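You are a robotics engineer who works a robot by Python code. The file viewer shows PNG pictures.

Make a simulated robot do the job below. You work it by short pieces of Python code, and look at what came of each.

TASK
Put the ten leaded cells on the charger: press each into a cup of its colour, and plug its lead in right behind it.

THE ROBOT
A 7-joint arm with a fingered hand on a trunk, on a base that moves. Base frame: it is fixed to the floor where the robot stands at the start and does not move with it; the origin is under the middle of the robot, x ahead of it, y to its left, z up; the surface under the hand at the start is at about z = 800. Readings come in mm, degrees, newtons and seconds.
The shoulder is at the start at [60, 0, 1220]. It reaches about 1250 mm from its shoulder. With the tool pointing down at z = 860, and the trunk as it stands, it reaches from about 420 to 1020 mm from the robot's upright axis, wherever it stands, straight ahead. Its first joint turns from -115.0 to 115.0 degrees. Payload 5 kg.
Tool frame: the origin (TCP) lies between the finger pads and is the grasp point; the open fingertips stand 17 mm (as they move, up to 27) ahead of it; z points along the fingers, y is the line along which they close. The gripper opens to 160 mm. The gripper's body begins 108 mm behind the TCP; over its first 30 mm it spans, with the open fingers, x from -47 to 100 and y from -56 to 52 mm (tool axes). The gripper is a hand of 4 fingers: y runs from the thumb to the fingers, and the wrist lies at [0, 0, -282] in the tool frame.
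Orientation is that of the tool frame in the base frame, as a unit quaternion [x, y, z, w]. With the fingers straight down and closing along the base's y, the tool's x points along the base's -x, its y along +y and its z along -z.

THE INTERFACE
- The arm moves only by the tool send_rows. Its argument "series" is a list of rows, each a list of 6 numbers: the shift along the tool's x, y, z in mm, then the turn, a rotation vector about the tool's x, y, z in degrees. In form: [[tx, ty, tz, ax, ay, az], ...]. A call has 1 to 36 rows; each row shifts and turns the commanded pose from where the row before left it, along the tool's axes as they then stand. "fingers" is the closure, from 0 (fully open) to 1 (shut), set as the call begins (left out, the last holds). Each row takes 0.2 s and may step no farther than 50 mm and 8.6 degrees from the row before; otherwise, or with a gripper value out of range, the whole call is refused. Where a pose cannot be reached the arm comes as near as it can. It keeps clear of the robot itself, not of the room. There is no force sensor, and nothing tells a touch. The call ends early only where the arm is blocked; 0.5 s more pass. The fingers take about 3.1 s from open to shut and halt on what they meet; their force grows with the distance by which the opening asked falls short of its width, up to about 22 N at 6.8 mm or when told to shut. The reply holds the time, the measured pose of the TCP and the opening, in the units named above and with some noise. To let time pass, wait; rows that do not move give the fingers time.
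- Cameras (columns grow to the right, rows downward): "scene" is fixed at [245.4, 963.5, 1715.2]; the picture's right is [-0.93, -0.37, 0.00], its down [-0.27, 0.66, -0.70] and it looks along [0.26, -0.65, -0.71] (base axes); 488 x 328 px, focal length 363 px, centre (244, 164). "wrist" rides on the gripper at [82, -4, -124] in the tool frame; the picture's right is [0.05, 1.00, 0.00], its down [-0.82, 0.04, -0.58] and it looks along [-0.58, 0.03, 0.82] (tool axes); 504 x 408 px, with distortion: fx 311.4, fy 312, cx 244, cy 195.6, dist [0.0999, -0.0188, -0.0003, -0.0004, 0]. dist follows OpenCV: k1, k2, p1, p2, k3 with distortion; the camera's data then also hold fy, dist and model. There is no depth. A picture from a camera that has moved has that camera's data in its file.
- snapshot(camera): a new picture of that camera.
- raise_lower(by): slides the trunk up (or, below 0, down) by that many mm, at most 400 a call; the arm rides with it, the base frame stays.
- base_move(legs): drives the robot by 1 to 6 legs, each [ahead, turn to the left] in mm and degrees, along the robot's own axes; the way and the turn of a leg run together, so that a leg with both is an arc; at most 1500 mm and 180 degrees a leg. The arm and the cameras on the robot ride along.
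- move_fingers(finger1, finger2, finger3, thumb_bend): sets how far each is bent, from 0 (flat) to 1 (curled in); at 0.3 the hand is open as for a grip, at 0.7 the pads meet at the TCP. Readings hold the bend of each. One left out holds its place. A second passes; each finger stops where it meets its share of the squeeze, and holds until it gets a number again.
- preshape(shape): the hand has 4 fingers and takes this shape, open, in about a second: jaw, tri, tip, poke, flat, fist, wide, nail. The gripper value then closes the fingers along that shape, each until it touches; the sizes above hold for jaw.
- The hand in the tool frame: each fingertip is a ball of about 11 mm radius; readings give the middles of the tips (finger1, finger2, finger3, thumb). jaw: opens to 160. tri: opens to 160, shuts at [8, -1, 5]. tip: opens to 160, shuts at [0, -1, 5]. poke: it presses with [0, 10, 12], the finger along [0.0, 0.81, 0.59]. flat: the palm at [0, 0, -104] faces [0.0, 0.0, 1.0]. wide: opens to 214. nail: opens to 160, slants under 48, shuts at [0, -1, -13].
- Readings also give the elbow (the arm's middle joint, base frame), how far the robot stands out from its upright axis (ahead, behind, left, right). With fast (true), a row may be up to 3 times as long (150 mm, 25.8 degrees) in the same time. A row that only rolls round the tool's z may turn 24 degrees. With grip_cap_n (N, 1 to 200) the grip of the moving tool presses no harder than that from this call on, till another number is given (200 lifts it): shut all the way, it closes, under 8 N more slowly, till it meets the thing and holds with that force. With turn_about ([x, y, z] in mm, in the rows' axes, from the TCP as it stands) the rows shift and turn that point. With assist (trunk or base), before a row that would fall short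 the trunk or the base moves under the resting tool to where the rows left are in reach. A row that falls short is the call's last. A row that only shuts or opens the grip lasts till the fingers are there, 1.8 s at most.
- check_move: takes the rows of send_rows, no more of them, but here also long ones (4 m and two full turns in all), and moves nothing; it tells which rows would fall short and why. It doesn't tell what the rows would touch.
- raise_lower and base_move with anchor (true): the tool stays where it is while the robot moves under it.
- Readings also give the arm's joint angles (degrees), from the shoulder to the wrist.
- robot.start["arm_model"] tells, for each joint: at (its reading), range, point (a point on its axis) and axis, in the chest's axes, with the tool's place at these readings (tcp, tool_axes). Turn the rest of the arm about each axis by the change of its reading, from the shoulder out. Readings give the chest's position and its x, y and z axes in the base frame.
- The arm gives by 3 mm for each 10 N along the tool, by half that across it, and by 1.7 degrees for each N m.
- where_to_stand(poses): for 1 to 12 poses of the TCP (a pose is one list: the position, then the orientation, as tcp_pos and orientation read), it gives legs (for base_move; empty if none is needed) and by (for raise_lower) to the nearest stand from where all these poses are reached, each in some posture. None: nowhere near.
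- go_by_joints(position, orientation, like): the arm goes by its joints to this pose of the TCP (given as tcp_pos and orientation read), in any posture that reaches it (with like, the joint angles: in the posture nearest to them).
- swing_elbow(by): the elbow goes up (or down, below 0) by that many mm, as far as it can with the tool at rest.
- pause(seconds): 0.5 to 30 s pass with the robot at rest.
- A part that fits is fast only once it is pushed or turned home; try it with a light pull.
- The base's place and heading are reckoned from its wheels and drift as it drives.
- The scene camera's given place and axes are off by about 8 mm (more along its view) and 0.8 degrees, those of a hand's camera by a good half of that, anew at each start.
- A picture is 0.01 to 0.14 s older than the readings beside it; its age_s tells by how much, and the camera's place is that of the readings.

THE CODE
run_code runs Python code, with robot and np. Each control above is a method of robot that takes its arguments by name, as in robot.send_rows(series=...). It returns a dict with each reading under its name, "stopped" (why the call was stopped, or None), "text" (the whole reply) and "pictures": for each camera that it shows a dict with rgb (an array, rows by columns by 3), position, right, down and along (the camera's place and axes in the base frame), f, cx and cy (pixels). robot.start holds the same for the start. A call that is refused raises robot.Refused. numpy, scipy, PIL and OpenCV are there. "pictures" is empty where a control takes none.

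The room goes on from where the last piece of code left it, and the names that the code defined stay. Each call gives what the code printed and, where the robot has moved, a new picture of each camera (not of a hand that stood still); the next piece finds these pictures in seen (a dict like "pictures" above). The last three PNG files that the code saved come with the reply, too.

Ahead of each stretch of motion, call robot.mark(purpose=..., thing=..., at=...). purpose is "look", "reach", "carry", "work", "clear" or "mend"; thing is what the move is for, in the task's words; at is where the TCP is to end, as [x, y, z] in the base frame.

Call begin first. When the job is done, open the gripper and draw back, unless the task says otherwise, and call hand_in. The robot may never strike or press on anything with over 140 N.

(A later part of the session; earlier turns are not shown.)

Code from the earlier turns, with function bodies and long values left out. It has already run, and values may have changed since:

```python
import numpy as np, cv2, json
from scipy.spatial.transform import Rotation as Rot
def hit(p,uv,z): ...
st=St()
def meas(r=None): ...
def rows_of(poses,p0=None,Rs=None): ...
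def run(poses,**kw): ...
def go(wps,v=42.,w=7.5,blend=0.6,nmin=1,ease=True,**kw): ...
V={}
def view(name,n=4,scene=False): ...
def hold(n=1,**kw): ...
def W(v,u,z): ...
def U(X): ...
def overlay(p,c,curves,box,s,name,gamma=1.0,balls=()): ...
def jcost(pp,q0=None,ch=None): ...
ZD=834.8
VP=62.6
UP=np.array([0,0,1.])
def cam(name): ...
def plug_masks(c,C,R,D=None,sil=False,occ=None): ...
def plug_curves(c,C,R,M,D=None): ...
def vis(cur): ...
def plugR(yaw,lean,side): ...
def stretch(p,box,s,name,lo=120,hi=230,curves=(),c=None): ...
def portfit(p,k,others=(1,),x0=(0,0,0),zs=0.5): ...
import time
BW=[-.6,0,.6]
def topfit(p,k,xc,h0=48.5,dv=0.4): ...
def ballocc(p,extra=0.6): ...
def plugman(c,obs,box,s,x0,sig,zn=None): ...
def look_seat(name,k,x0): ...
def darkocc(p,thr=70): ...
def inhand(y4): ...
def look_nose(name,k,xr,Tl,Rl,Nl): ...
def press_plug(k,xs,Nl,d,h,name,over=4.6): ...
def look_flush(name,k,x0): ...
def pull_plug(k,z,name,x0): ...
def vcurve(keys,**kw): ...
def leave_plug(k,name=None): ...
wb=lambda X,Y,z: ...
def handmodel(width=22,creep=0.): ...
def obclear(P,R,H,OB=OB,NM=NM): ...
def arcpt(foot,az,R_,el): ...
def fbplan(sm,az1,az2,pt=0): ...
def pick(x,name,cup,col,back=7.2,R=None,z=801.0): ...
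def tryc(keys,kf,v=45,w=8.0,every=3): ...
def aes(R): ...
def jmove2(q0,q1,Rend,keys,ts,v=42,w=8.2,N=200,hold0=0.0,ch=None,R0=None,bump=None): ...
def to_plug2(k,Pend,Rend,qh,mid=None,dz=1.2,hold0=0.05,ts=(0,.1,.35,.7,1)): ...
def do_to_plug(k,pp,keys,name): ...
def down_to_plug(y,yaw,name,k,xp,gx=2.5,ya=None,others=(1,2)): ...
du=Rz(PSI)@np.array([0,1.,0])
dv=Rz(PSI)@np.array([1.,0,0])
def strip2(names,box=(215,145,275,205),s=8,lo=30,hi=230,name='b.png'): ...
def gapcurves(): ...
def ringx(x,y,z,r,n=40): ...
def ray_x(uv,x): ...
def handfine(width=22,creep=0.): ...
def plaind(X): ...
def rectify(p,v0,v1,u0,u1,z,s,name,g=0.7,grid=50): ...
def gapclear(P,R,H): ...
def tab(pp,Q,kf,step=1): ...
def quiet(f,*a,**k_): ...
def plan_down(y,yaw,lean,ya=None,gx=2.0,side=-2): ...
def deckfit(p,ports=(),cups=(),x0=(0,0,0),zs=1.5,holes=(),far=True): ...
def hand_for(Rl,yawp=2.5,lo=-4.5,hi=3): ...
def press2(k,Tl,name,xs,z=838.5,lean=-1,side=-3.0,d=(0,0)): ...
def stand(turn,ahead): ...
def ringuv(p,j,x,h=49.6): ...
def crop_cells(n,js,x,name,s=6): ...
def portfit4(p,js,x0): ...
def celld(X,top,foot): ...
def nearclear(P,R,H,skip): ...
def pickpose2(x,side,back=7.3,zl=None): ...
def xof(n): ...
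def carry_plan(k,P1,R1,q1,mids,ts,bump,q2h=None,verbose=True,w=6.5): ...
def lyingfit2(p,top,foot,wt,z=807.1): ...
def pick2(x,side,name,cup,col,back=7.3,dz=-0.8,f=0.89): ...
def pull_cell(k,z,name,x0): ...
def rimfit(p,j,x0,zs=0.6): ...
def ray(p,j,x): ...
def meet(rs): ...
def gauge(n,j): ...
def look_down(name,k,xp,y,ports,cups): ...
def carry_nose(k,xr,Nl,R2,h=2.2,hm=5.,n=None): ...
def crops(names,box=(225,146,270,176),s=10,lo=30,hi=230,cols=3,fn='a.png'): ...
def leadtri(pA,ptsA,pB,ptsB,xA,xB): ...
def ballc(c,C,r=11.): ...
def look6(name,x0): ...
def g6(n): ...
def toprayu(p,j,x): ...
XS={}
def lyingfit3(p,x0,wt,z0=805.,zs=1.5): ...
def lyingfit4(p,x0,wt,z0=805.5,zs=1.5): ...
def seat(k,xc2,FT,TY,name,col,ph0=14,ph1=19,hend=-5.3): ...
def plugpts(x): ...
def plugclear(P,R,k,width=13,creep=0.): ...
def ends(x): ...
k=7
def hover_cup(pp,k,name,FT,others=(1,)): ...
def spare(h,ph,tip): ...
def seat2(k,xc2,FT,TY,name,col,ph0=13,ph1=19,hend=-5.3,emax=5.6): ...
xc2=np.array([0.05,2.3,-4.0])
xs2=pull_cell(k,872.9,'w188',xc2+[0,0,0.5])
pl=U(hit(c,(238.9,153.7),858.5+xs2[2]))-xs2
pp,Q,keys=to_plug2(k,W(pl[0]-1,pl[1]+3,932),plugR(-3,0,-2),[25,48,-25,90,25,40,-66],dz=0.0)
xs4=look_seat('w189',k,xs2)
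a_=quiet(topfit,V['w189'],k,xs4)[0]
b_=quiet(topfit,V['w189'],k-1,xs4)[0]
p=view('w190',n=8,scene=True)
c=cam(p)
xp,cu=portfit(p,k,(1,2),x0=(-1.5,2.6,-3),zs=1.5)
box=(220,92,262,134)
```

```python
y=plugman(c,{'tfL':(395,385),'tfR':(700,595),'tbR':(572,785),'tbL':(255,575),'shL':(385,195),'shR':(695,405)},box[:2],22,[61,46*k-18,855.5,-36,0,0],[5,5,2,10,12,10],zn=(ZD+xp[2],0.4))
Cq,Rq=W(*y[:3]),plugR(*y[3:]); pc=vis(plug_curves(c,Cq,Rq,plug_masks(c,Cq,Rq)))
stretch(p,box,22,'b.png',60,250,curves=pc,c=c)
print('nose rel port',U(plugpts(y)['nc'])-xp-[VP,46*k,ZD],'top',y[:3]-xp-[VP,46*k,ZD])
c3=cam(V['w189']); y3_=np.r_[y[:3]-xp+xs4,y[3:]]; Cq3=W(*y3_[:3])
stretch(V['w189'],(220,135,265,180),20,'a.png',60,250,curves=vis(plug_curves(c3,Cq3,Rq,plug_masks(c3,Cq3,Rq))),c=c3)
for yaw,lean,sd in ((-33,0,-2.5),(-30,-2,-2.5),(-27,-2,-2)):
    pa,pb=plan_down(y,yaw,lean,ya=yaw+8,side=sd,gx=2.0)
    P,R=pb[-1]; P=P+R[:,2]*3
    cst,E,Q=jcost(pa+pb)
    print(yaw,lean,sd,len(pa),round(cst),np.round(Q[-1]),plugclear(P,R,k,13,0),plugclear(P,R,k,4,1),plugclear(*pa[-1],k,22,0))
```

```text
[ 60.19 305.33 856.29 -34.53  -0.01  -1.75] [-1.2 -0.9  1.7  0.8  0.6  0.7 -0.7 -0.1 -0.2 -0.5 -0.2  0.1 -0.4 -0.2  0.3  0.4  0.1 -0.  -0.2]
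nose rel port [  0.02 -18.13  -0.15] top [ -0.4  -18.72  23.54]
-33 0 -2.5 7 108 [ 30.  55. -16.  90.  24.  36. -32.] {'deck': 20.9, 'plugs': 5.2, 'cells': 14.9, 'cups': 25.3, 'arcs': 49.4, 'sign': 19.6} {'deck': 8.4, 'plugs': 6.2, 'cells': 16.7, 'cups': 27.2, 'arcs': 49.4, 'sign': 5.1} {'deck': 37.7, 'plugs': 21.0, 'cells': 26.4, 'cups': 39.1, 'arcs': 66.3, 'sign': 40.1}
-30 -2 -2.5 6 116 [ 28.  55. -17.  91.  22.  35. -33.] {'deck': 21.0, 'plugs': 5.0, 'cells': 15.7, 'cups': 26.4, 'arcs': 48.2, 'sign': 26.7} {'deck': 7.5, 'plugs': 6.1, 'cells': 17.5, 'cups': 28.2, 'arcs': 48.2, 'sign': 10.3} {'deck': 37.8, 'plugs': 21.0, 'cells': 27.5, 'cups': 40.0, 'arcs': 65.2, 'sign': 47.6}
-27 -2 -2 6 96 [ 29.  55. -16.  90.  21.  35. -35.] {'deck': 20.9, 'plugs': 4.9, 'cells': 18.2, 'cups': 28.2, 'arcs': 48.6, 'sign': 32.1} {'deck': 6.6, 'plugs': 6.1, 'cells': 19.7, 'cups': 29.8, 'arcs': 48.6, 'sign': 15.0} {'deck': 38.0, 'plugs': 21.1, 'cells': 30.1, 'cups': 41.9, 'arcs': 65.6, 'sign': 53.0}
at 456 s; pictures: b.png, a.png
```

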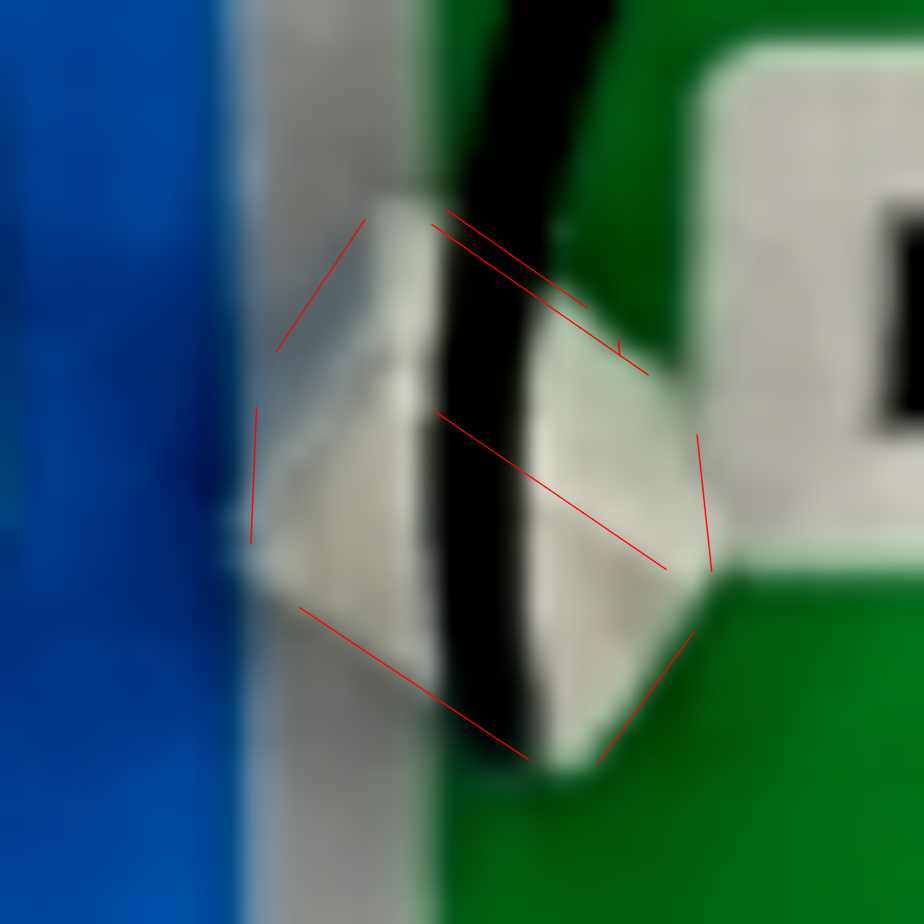

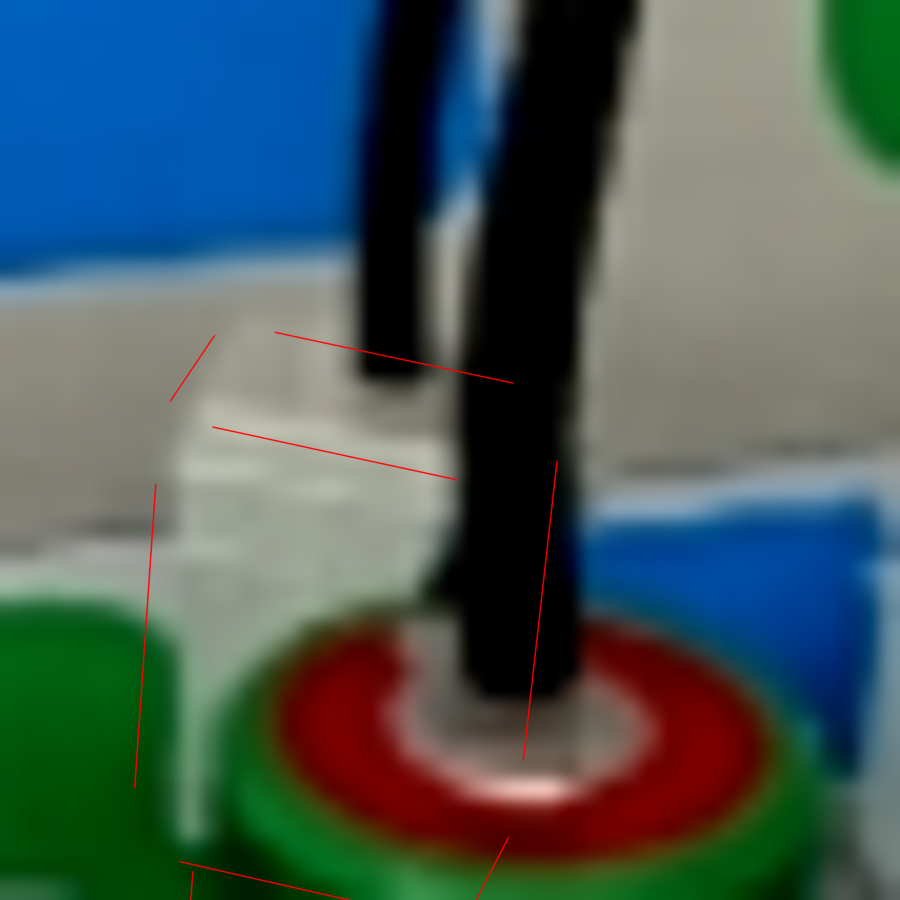

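```python
yy=y.copy(); yy[:3]+=[0.5,0,-1.0]
pa,pb=plan_down(yy,-31,-1.5,ya=-22,side=-2.5,gx=2.0)
assert 'every row is in reach' in robot.check_move(series=rows_of(pa+pb))['text']
run(pa); run(pb,fingers=0.93); time.sleep(0.4)
p=view('w191',n=8); c=cam(p); print(st.last['fingertips'])
xq,cu=deckfit(p,ports=(7,8),cups=(8,),x0=xp+[0.5,0,-1],zs=1.2)
y2=np.r_[y[:3]+xq-xp,y[3:]]
Cq,Rq=W(*y2[:3]),plugR(*y2[3:]); pc=vis(plug_curves(c,Cq,Rq,plug_masks(c,Cq,Rq,occ=ballocc(p))))
stretch(p,(215,145,275,205),16,'b.png',30,230,curves=pc,c=c)
stretch(p,(150,0,504,240),3,'a.png',0,250,curves=cu,c=c)
print('top in tool',st.R.T@(Cq-st.p))
```

```text
t 457.8 stop None tcp [781.9 542.2 869.9] err [-1.62  3.2   2.29] rot err [0.07 0.19 0.08] w 22.5 J [30.2, 52.9, -14.4, 91.0, 19.2, 35.7, -39.2]
t 458.8 stop None tcp [784.6 541.  857.2] err [0.41 1.68 3.56] rot err [0.09 0.08 0.23] w 11.7 J [28.7, 54.4, -16.5, 90.5, 21.8, 35.4, -31.7]
[[30.1, 124.5, -13.6], [-0.5, 14.9, -11.8], [-30.2, 124.9, -14.6], [-0.2, -18.8, -14.9]]
fit [-1.12  2.42 -3.61] sd [0.14 0.05 0.24] rms 0.47 n 73 / 112
top in tool [ 1.87 -1.7  -1.23]
at 459 s; pictures: scene, wrist, b.png, a.png
```

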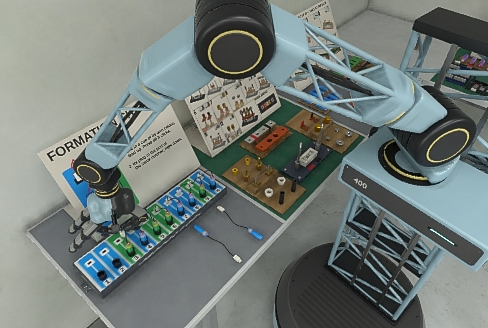

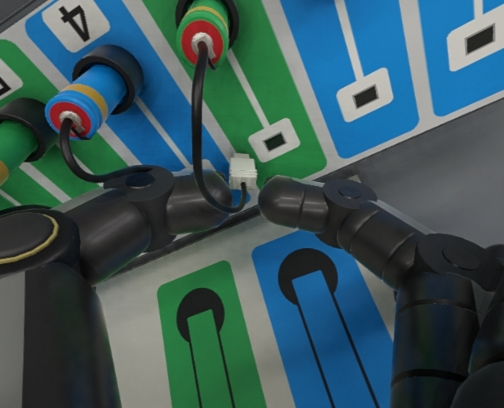

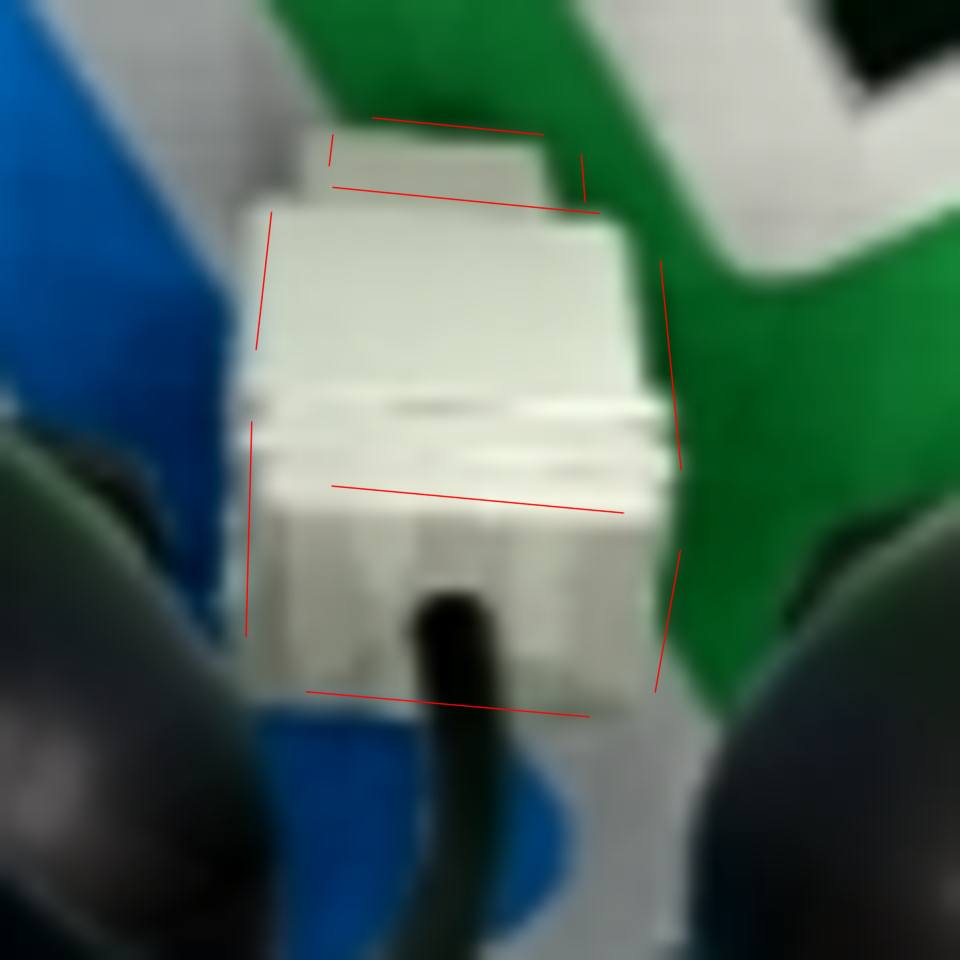

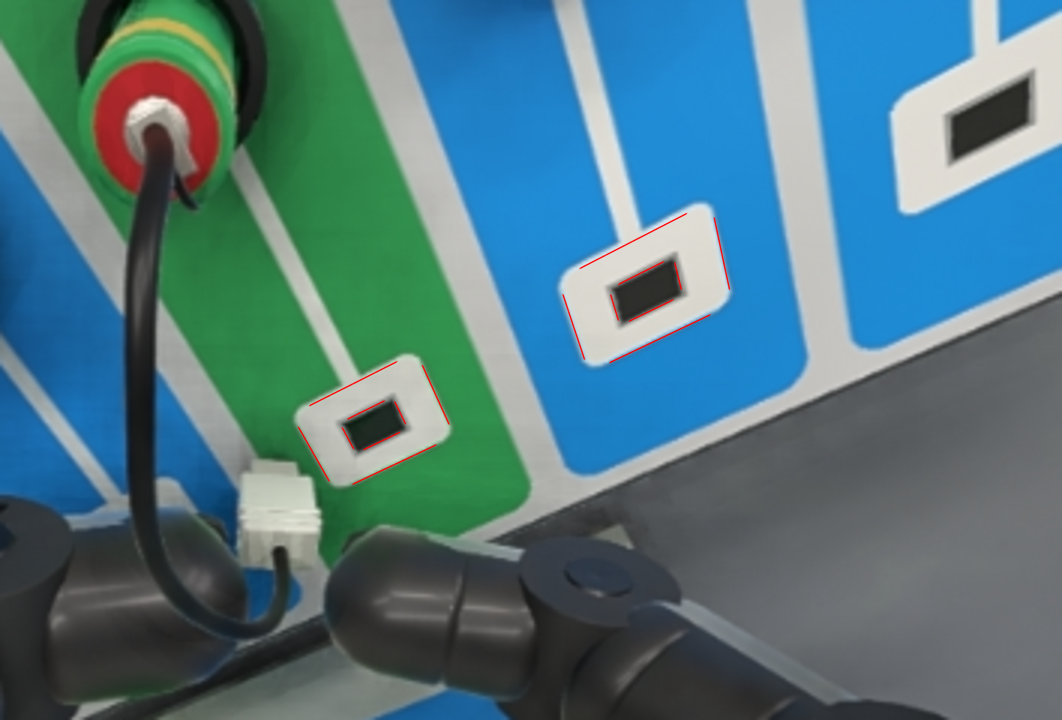

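```python
tgt=st.p+st.R@np.array([-0.3,-0.4,3.3])
go([(tgt,st.R)],v=2.6,ease=False)
hold(1,fingers=1.0,grip_cap_n=5); time.sleep(0.3)
p=view('w192',n=8); c=cam(p); print(st.last['fingertips'])
xr,cu=deckfit(p,ports=(7,8),x0=xq,zs=1.5); y3=np.r_[y2[:3]+xr-xq,y2[3:]]
stretch(p,(215,145,275,205),16,'a.png',30,230)
```

```text
t 459.7 stop None tcp [783.8 540.3 853.5] err [-0.45  1.44  3.17] rot err [ 0.15 -0.07  0.12] w 10.5 J [28.8, 54.7, -16.4, 90.5, 21.9, 35.2, -31.8]
t 460.8 stop None tcp [783.8 540.  853.7] err [-0.45  1.14  3.37] rot err [ 0.15 -0.07  0.12] w 3.4 J [28.8, 54.7, -16.4, 90.5, 21.9, 35.1, -31.9]
[[29.2, 115.7, -6.9], [-0.3, 12.3, -10.9], [-30.0, 113.8, -5.7], [0.1, -15.3, -13.7]]
fit [-1.36  2.73 -3.84] sd [0.15 0.05 0.24] rms 0.51 n 74 / 80
at 461 s; pictures: scene, wrist, a.png
```

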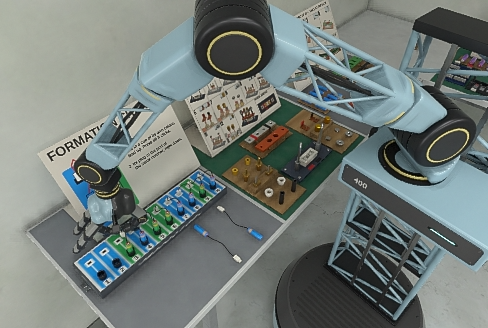

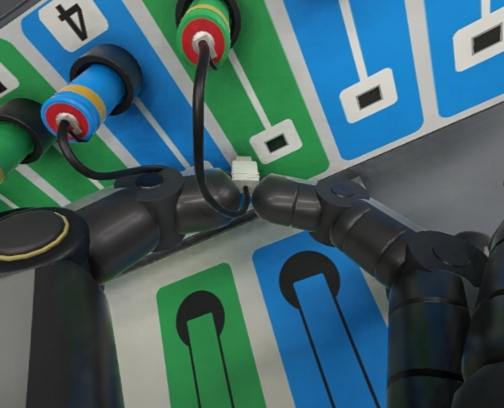

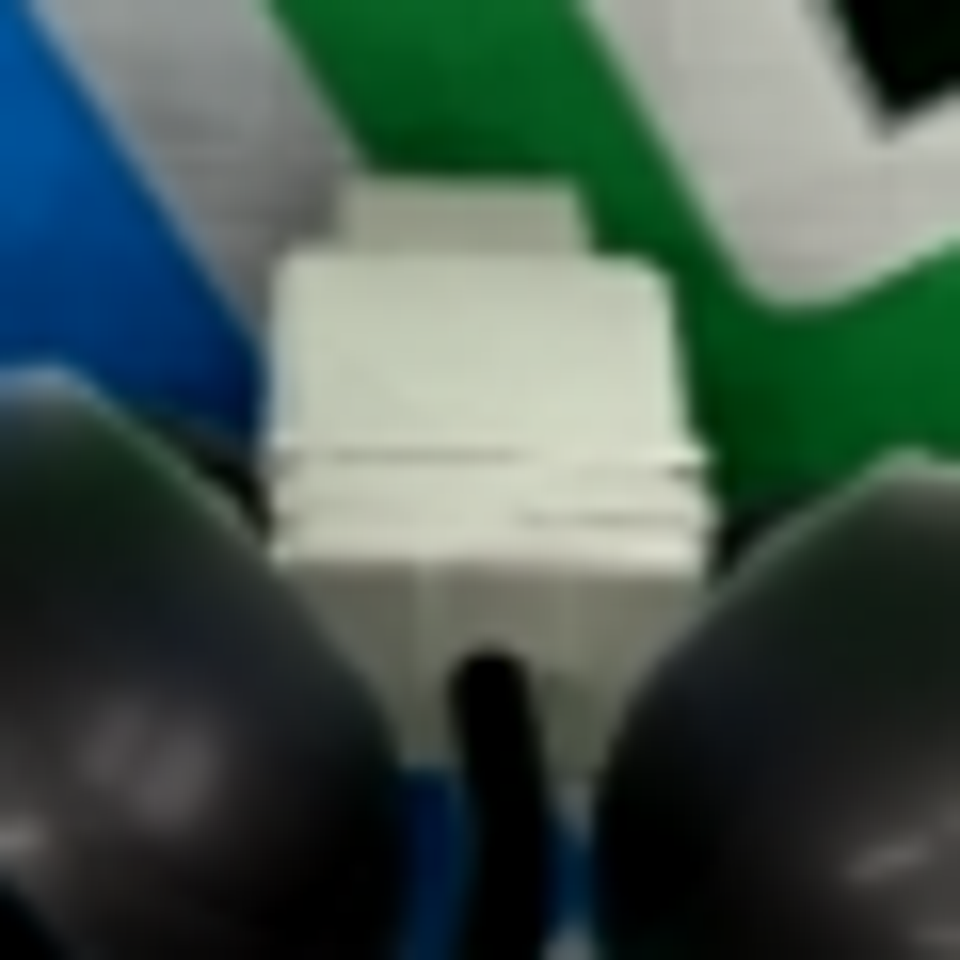

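```python
y4=plugman(c,{'noseL':(343,175),'noseR':(580,184),'shL':(280,248),'shR':(668,260),'tfL':(275,558),'tfR':(710,575),'tb':(None,775),'lead':(490,682)},(215,145),16,y3+[0,0,0,3,0,0],[2,2,1.0,6,8,6],zn=(ZD+xr[2],0.6))
Nl,Tl,Rl=inhand(y4); print(Nl,Tl,np.degrees(Rot.from_matrix(Rl).as_rotvec()))
R2=hand_for(Rl,yawp=0.8)
xr2=np.array([-1.6,2.5,-3.6])
pp=carry_nose(k,xr2,Nl,R2,h=2.5,hm=5.5,n=8)
print(max(np.linalg.norm(r[3:]) for r in rows_of(pp)),[plugclear(P,R,k,4,1) for P,R in pp][-1])
assert 'every row is in reach' in robot.check_move(series=rows_of(pp))['text']
robot.mark(purpose='carry',thing='plug of the cell in cup 3, to its port',at=[float(x) for x in pp[-1][0]])
run(pp); time.sleep(0.5)
xs=look_nose('w193',k,xr2,Tl,Rl,Nl)
```

```text
[ 61.69 305.66 854.74 -31.06   0.13  -0.85] [-0.8 -0.2  1.2 -0.2 -0.4  0.2 -0.1  0.5  0.9  0.7 -0.3  0.1  0.1 -0.5 -1.3  0.1  0.4 -0.2  0.2  0.1  0.   0.2]
[ 2.3  -1.7  19.18] [ 1.63 -1.02 -4.5 ] [1.65 1.63 0.11]
hand yaw,lean,-side [ 0.89 -1.63  1.65]
7.227623429523269 {'deck': 8.2, 'plugs': 12.3, 'cells': 43.4, 'cups': 11.3, 'arcs': 50.2, 'sign': 72.3}
t 462.9 stop None tcp [790.1 559.  855.5] err [0.63 0.69 2.51] rot err [-0.22 -0.01  0.09] w 3.2 J [33.3, 54.6, -9.0, 88.1, 13.2, 35.6, -56.7]
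fit [-2.05  1.98 -3.55] sd [0.2  0.2  0.32] rms 0.48 n 77 / 80
nose rel port [0.45 0.52 2.45] [[30.3, 99.7, 2.1], [-0.3, 12.3, -10.9], [-29.7, 99.5, 2.1], [-0.2, -15.9, -11.9]]
at 463 s; pictures: scene, wrist, b.png, a.png
```

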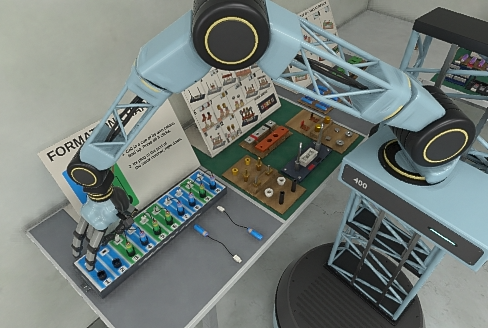

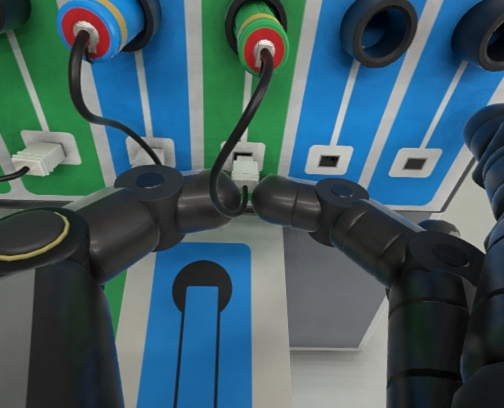

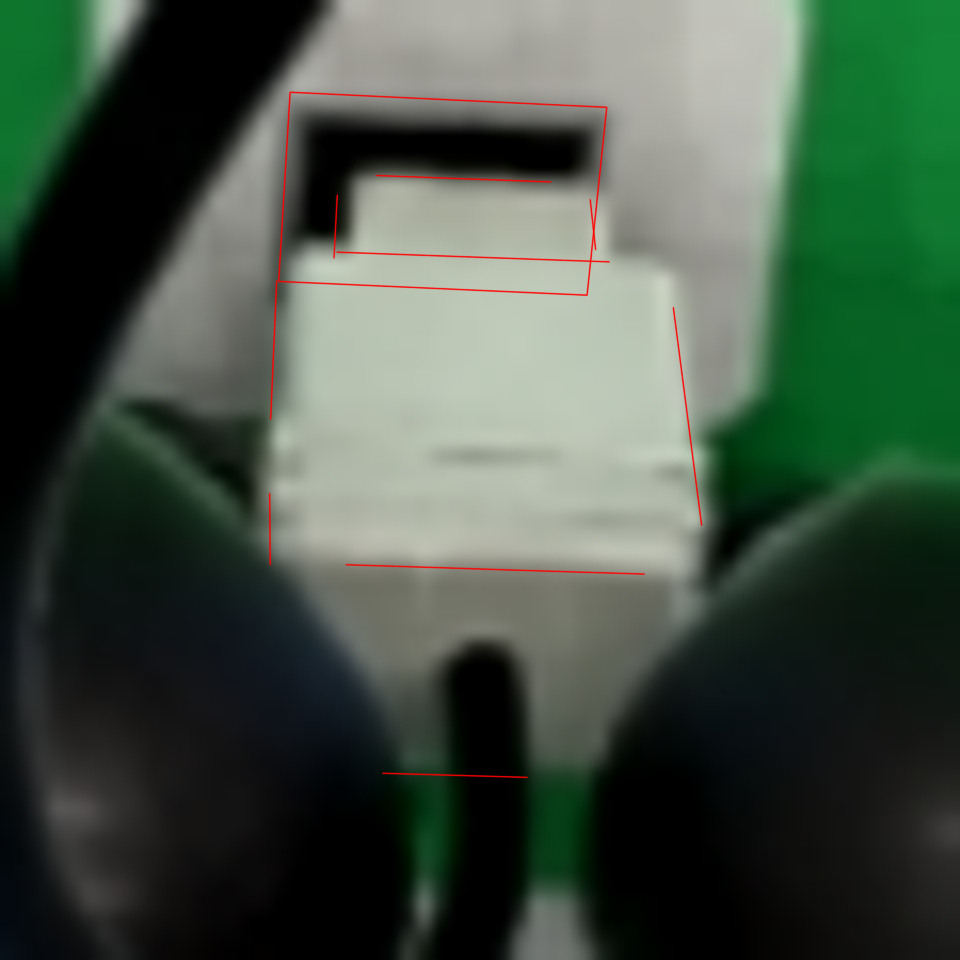

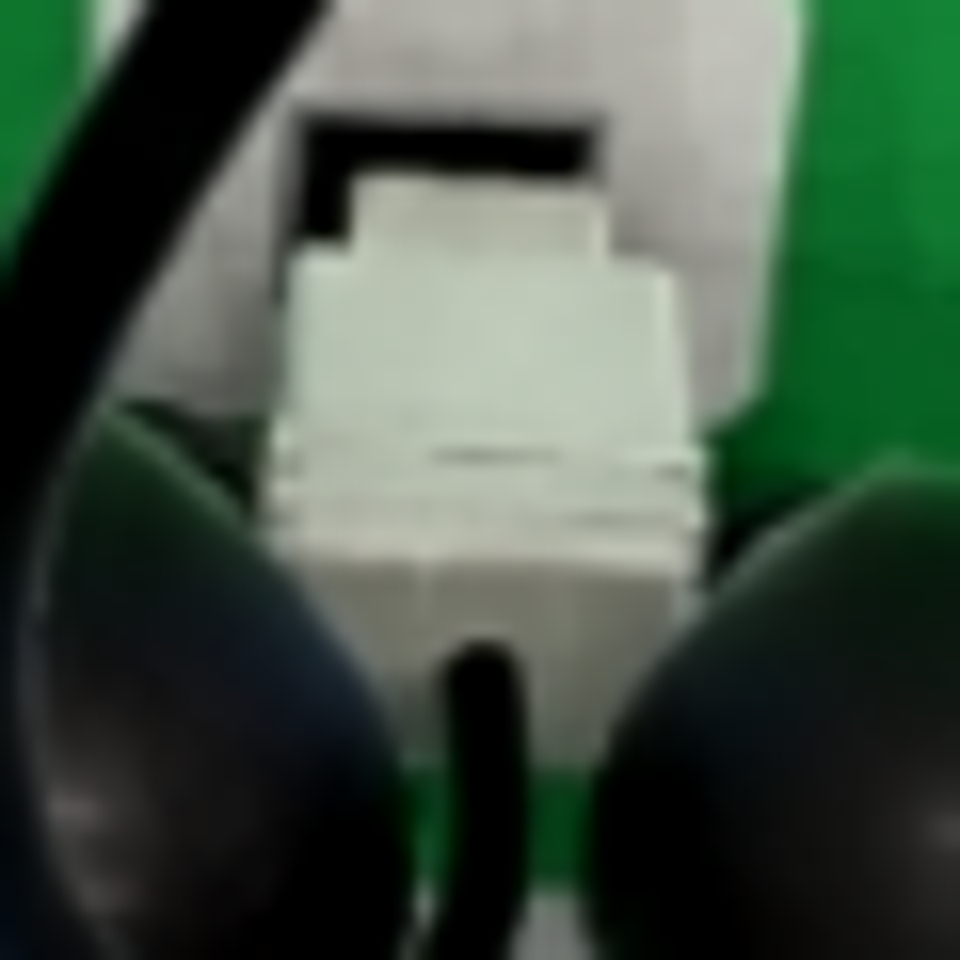

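```python
Nl=Nl+np.array([0,0.5,0]); d=-dv*0.35-du*0.9
robot.mark(purpose='work',thing='plug into port 3',at=[float(x) for x in st.p-UP*10])
run([(st.p+d-UP*0.8,st.R),(st.p+d-UP*2.5,st.R)]); time.sleep(0.4)
xs=look_nose('w194',k,xs,Tl,Rl,Nl)
```

```text
t 463.5 stop None tcp [789.1 559.3 855.1] err [0.24 1.74 4.61] rot err [-0.23 -0.12  0.21] w 3.2 J [33.4, 54.7, -8.9, 88.1, 13.2, 35.5, -56.7]
fit [-2.71  2.22 -3.93] sd [0.21 0.2  0.32] rms 0.51 n 76 / 80
nose rel port [ 0.75 -0.12  0.34] [[30.3, 99.7, 2.1], [-0.3, 12.3, -10.9], [-29.7, 99.5, 2.1], [0.0, -14.8, -12.6]]
at 464 s; pictures: scene, wrist, b.png, a.png
```

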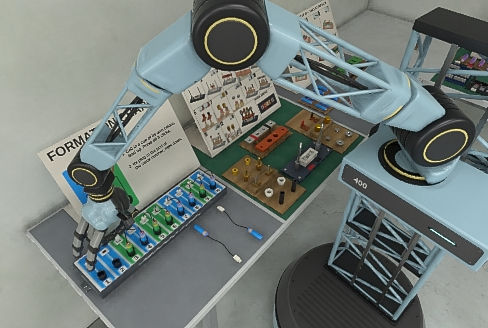

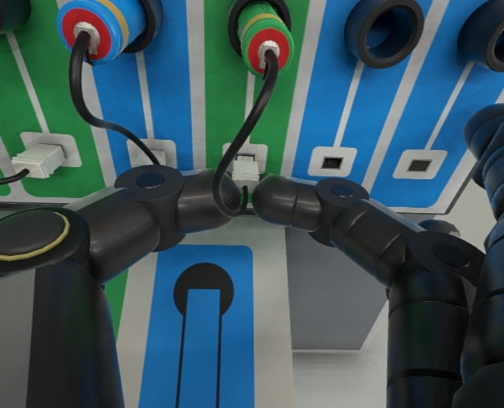

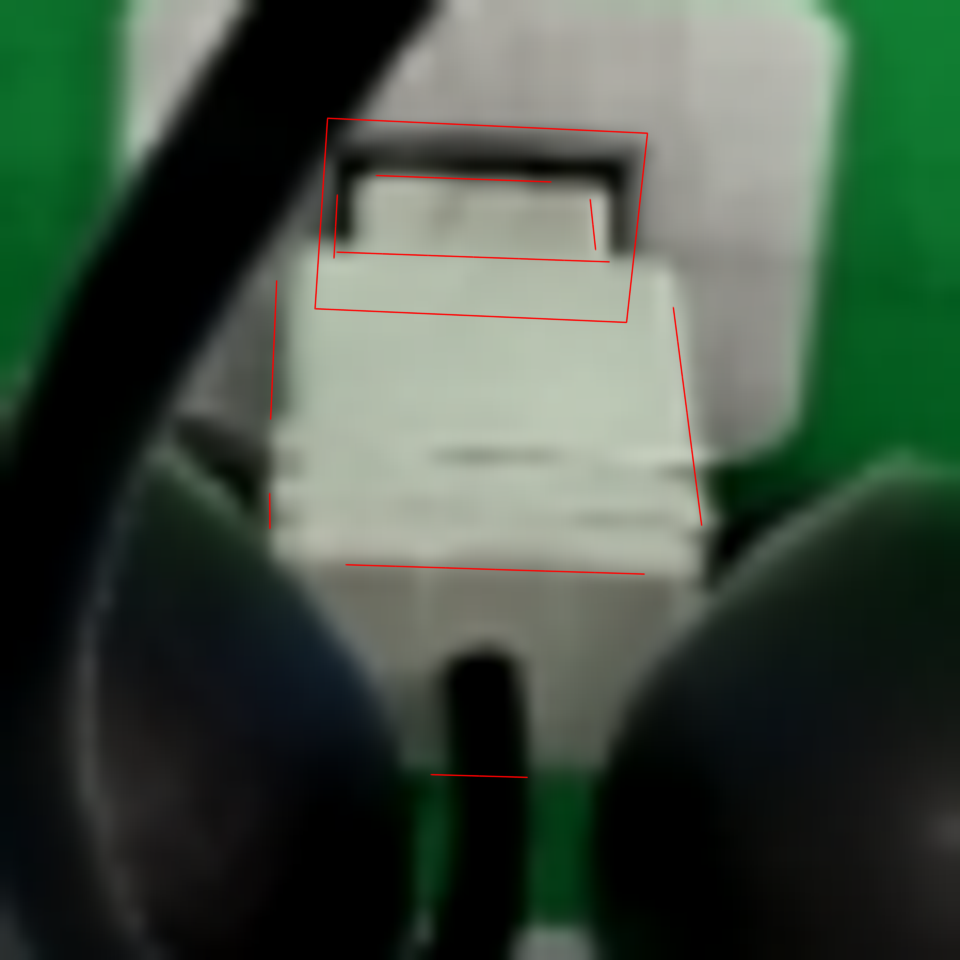

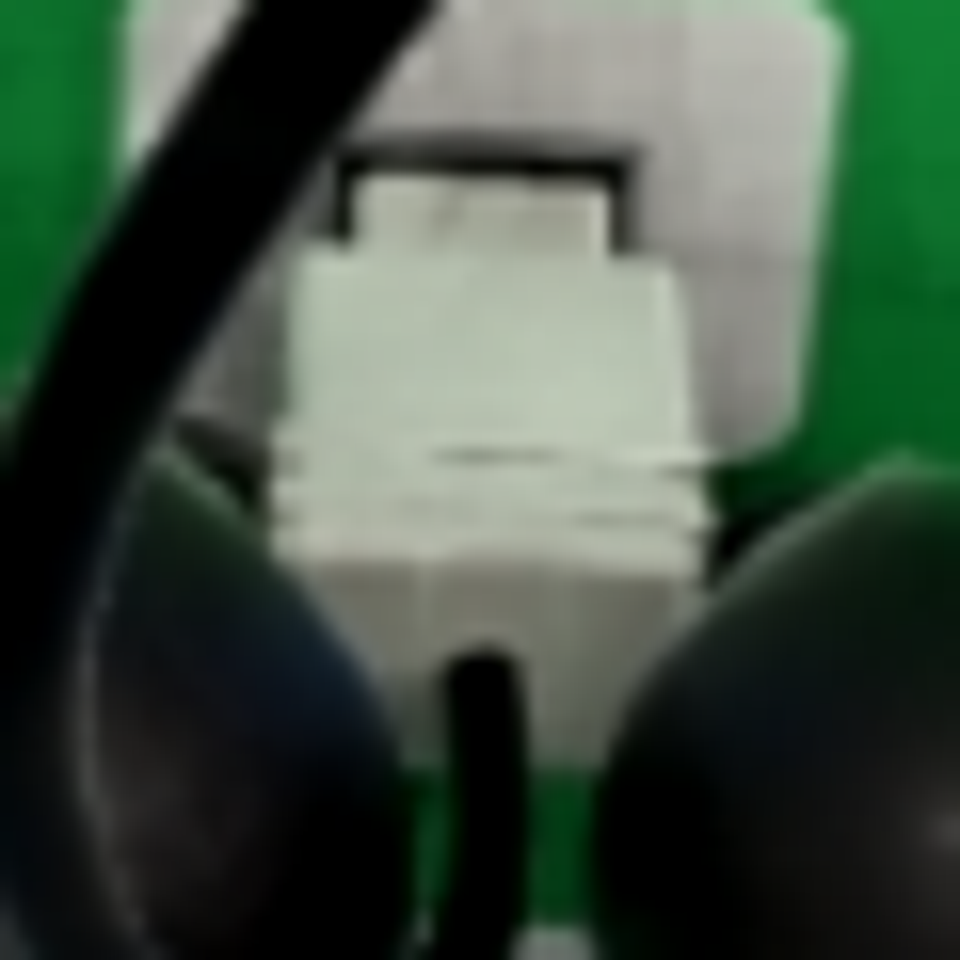

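```python
d=-dv*0.25
run([(st.p+d-UP*1.2,st.R),(st.p+d-UP*2.5,st.R),(st.p+d-UP*3.8,st.R)],fingers=1.0,grip_cap_n=12); time.sleep(0.4)
xs=look_nose('w195',k,xs,Tl,Rl,Nl); print(U(meas()[0])-U(st.p))
```

```text
t 464.3 stop None tcp [789.7 559.2 852.3] err [1.08 1.56 5.61] rot err [-0.23 -0.12  0.21] w 3.2 J [33.3, 54.9, -9.0, 88.0, 13.2, 35.5, -56.6]
fit [-3.23  1.71 -5.78] sd [0.2  0.19 0.31] rms 0.51 n 78 / 80
nose rel port [ 1.02  0.39 -1.6 ] [[29.8, 96.9, 4.3], [-0.3, 12.3, -10.9], [-29.7, 95.9, 3.8], [0.0, -14.8, -12.6]]
[0.54 1.82 5.61]
at 464 s; pictures: scene, wrist, b.png, a.png
```

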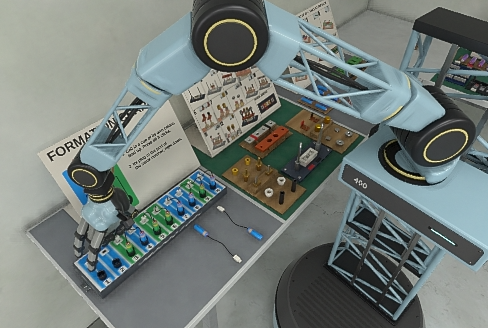

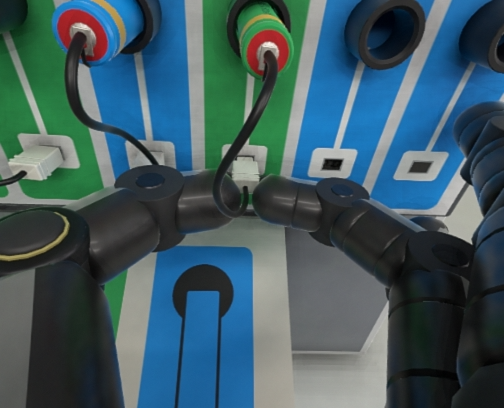

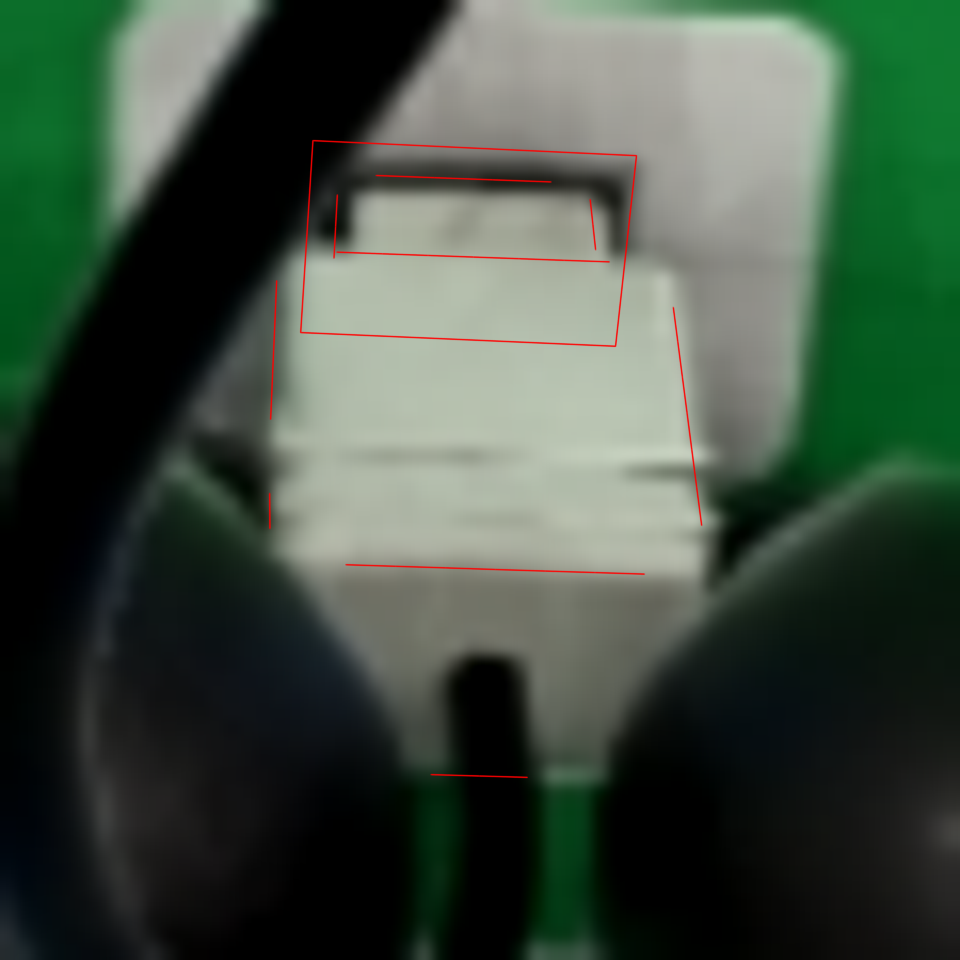

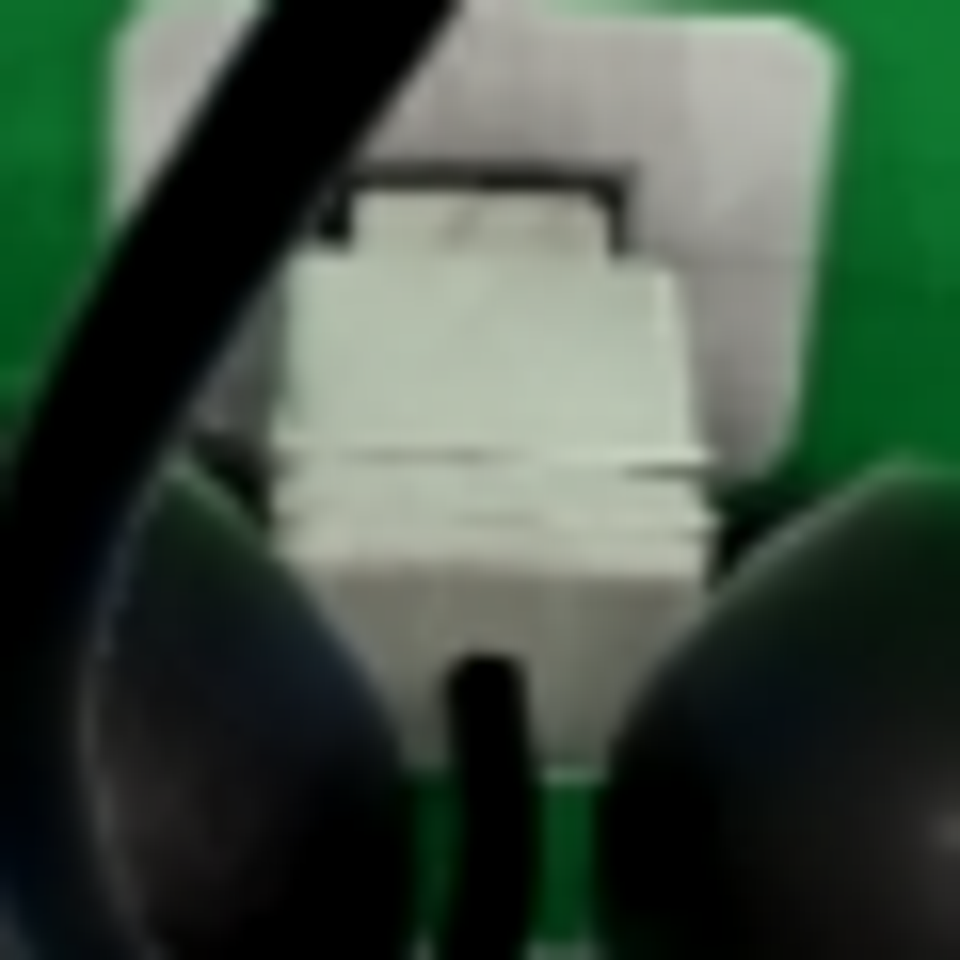

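```python
x5=press2(k,Tl,'w196',xs,z=835.8,lean=-1,d=(-0.6,-0.2))
```

```text
t 465.6 stop None tcp [789.2 560.4 846.4] err [ 1.23  2.68 10.6 ] rot err [ 0.51 -0.13 -0.03] w 3.7 J [34.1, 55.5, -8.1, 87.7, 13.5, 35.2, -57.3]
fit [-3.62  1.29 -8.42] sd [0.19 0.19 0.28] rms 0.54 n 72 / 80
true tcp z 844.2204864175615 [[30.6, 94.7, 4.2], [-0.4, 12.5, -11.8], [-30.3, 94.3, 3.9], [1.0, -15.3, -14.0]]
[ 0.34  2.93 10.6 ]
at 466 s; pictures: scene, wrist, a.png
```

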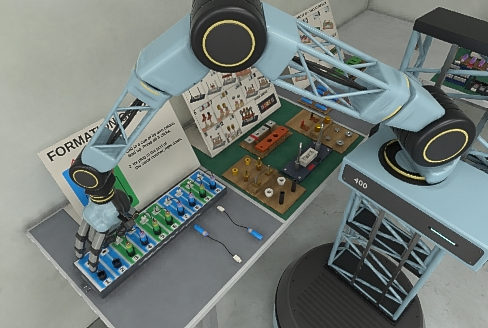

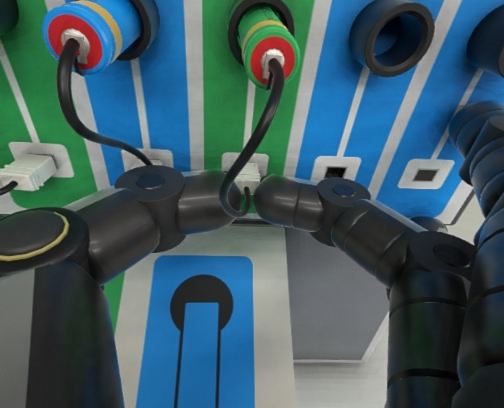

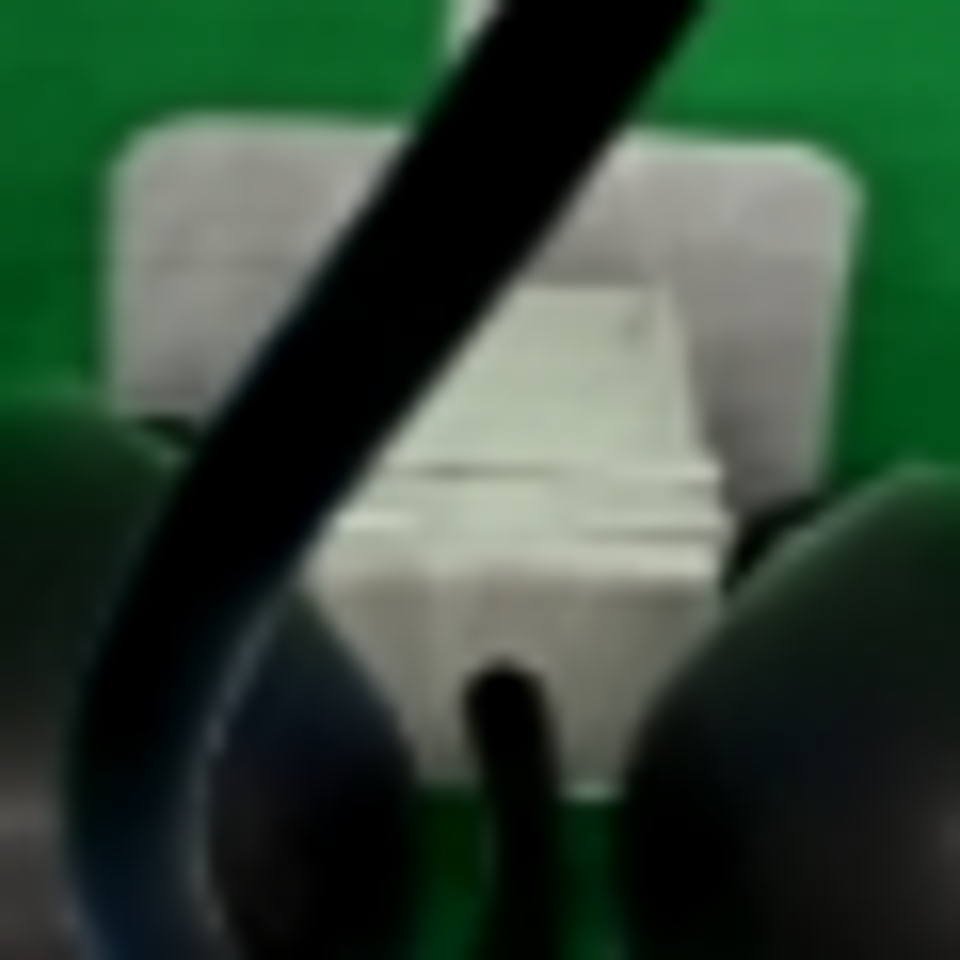

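```python
x6=pull_plug(k,845.3,'w197',x5+[0.5,0.5,6]); print(U(meas()[0])-U(st.p))
xx=quiet(deckfit,V['w197'],ports=(8,9),cups=(8,),x0=x6,zs=2.0)[0]
print('cell 3',meet([toprayu(V['w189'],7,xs4),toprayu(V['w197'],7,xx)]),'cell 4',meet([toprayu(V['w189'],6,xs4),toprayu(V['w197'],6,xx)]))
```

```text
t 466.5 stop None tcp [789.3 560.3 848.1] err [1.33 2.58 2.8 ] rot err [ 0.19  0.04 -0.16] w 2.1 J [34.4, 55.2, -7.8, 88.0, 13.5, 35.1, -57.5]
fit [-3.18  1.18 -0.86] sd [0.2  0.19 0.29] rms 0.52 n 75 / 80
true tcp z 846.1576477845268 [[30.6, 94.7, 4.2], [0.2, 11.5, -10.6], [-30.3, 94.3, 3.9], [1.0, -15.3, -14.0]]
[0.47 2.86 2.8 ]
cell 3 (array([ 1.34, -0.4 , 49.18]), [0.3, 0.3]) cell 4 (array([ 0.57, -0.03, 49.36]), [1.05, 1.05])
at 467 s; pictures: scene, wrist, a.png
```

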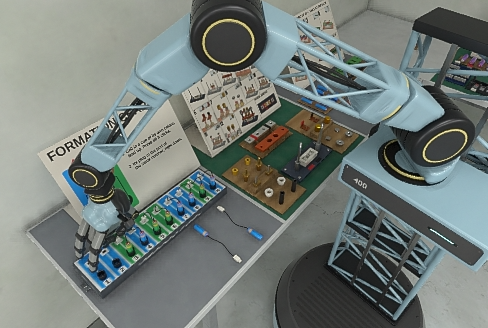

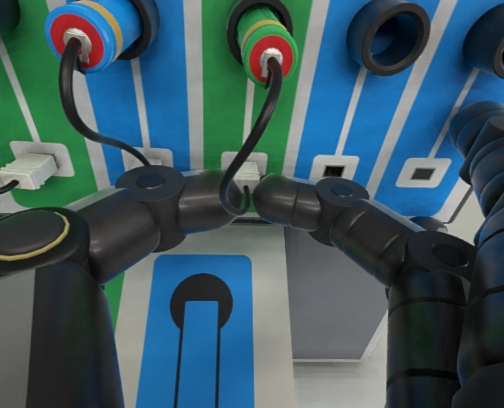

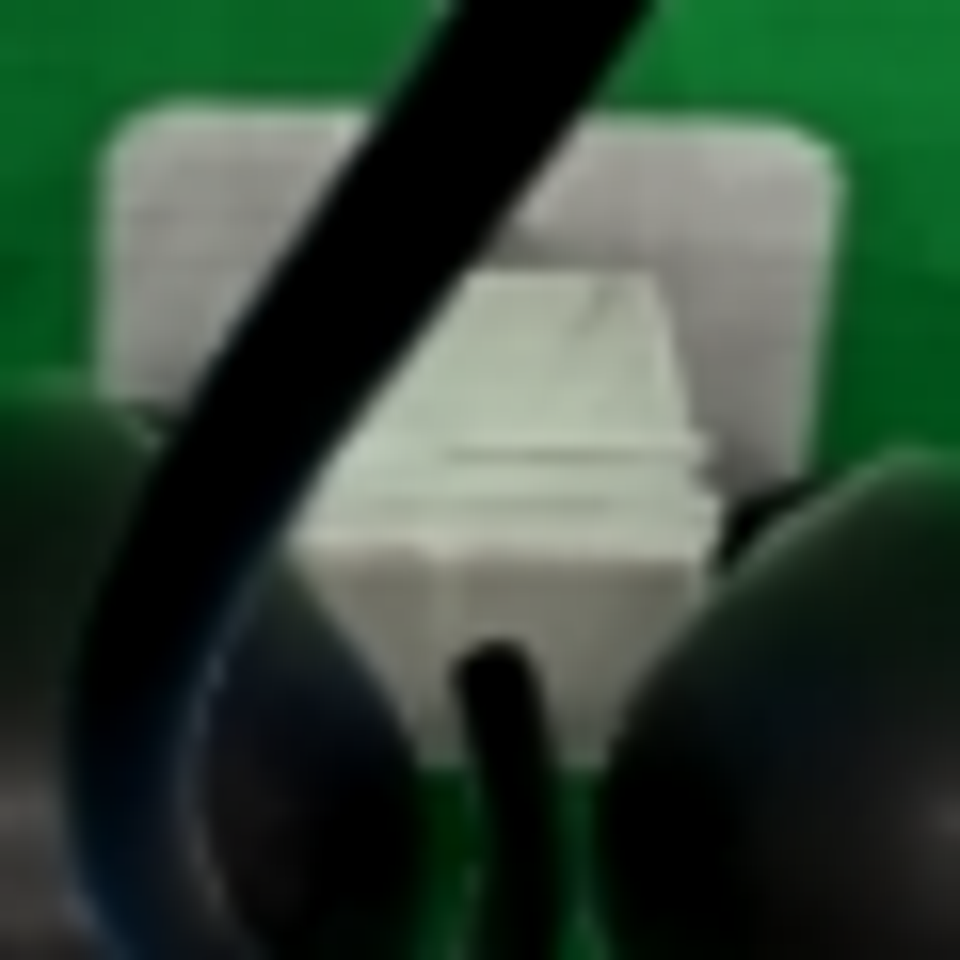

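```python
# locate D from the view over cell 6
p=V['w160']; c=cam(p); xo=XS['w160']
F_=U(hit(c,np.array([120.,88.]),807.1+xo[2]))-xo; T_=U(hit(c,np.array([50.,3.]),807.1+xo[2]))-xo; print(F_,T_)
p=V['w159']; c=cam(p); xo=XS['w159']
xD,cu=lyingfit3(p,[-99+xo[0],132+xo[1],178.3],BW,z0=807.1+xo[2],zs=0.3); print(xD,xo)
overlay(p,c,cu,(30,0,230,150),5,'a.png',0.7)
xD=np.array([xD[0],xD[1],xD[2]])
for sd in (4,7,10):
    for w in (17,8):
        P,R=pickpose2(xD,sd,back=5.5,zl=-3.0); print(sd,w,nearclear(P,R,handfine(w,0 if w>10 else 1),('C','D')))
```

```text
[-52.44 132.4  807.1 ] [-100.16  131.89  807.1 ]
fit [-101.09  134.29  180.08  804.03] sd [0.07 0.33 0.54 0.43] rms 0.4 n 52 / 52
[-101.09  134.29  180.08  804.03] [-0.59  3.19 -2.68]
4 17 {'B': 80.5, 'table': 9.6, 'spare': 15.9, 'post': 171.9, 'ring': 156.6, 'board': 134.4, 'deck': 23.5}
4 8 {'B': 81.2, 'table': 9.9, 'spare': -4.1, 'post': 174.1, 'ring': 159.0, 'board': 136.8, 'deck': 23.0}
7 17 {'B': 78.8, 'table': 7.3, 'spare': 22.4, 'post': 169.6, 'ring': 153.7, 'board': 131.0, 'deck': 23.7}
7 8 {'B': 79.4, 'table': 7.8, 'spare': 1.0, 'post': 171.7, 'ring': 156.1, 'board': 133.3, 'deck': 23.2}
10 17 {'B': 77.3, 'table': 5.0, 'spare': 28.9, 'post': 167.5, 'ring': 151.0, 'board': 127.8, 'deck': 24.1}
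10 8 {'B': 77.8, 'table': 5.7, 'spare': 6.1, 'post': 169.6, 'ring': 153.4, 'board': 130.2, 'deck': 23.3}
at 467 s; pictures: a.png
```

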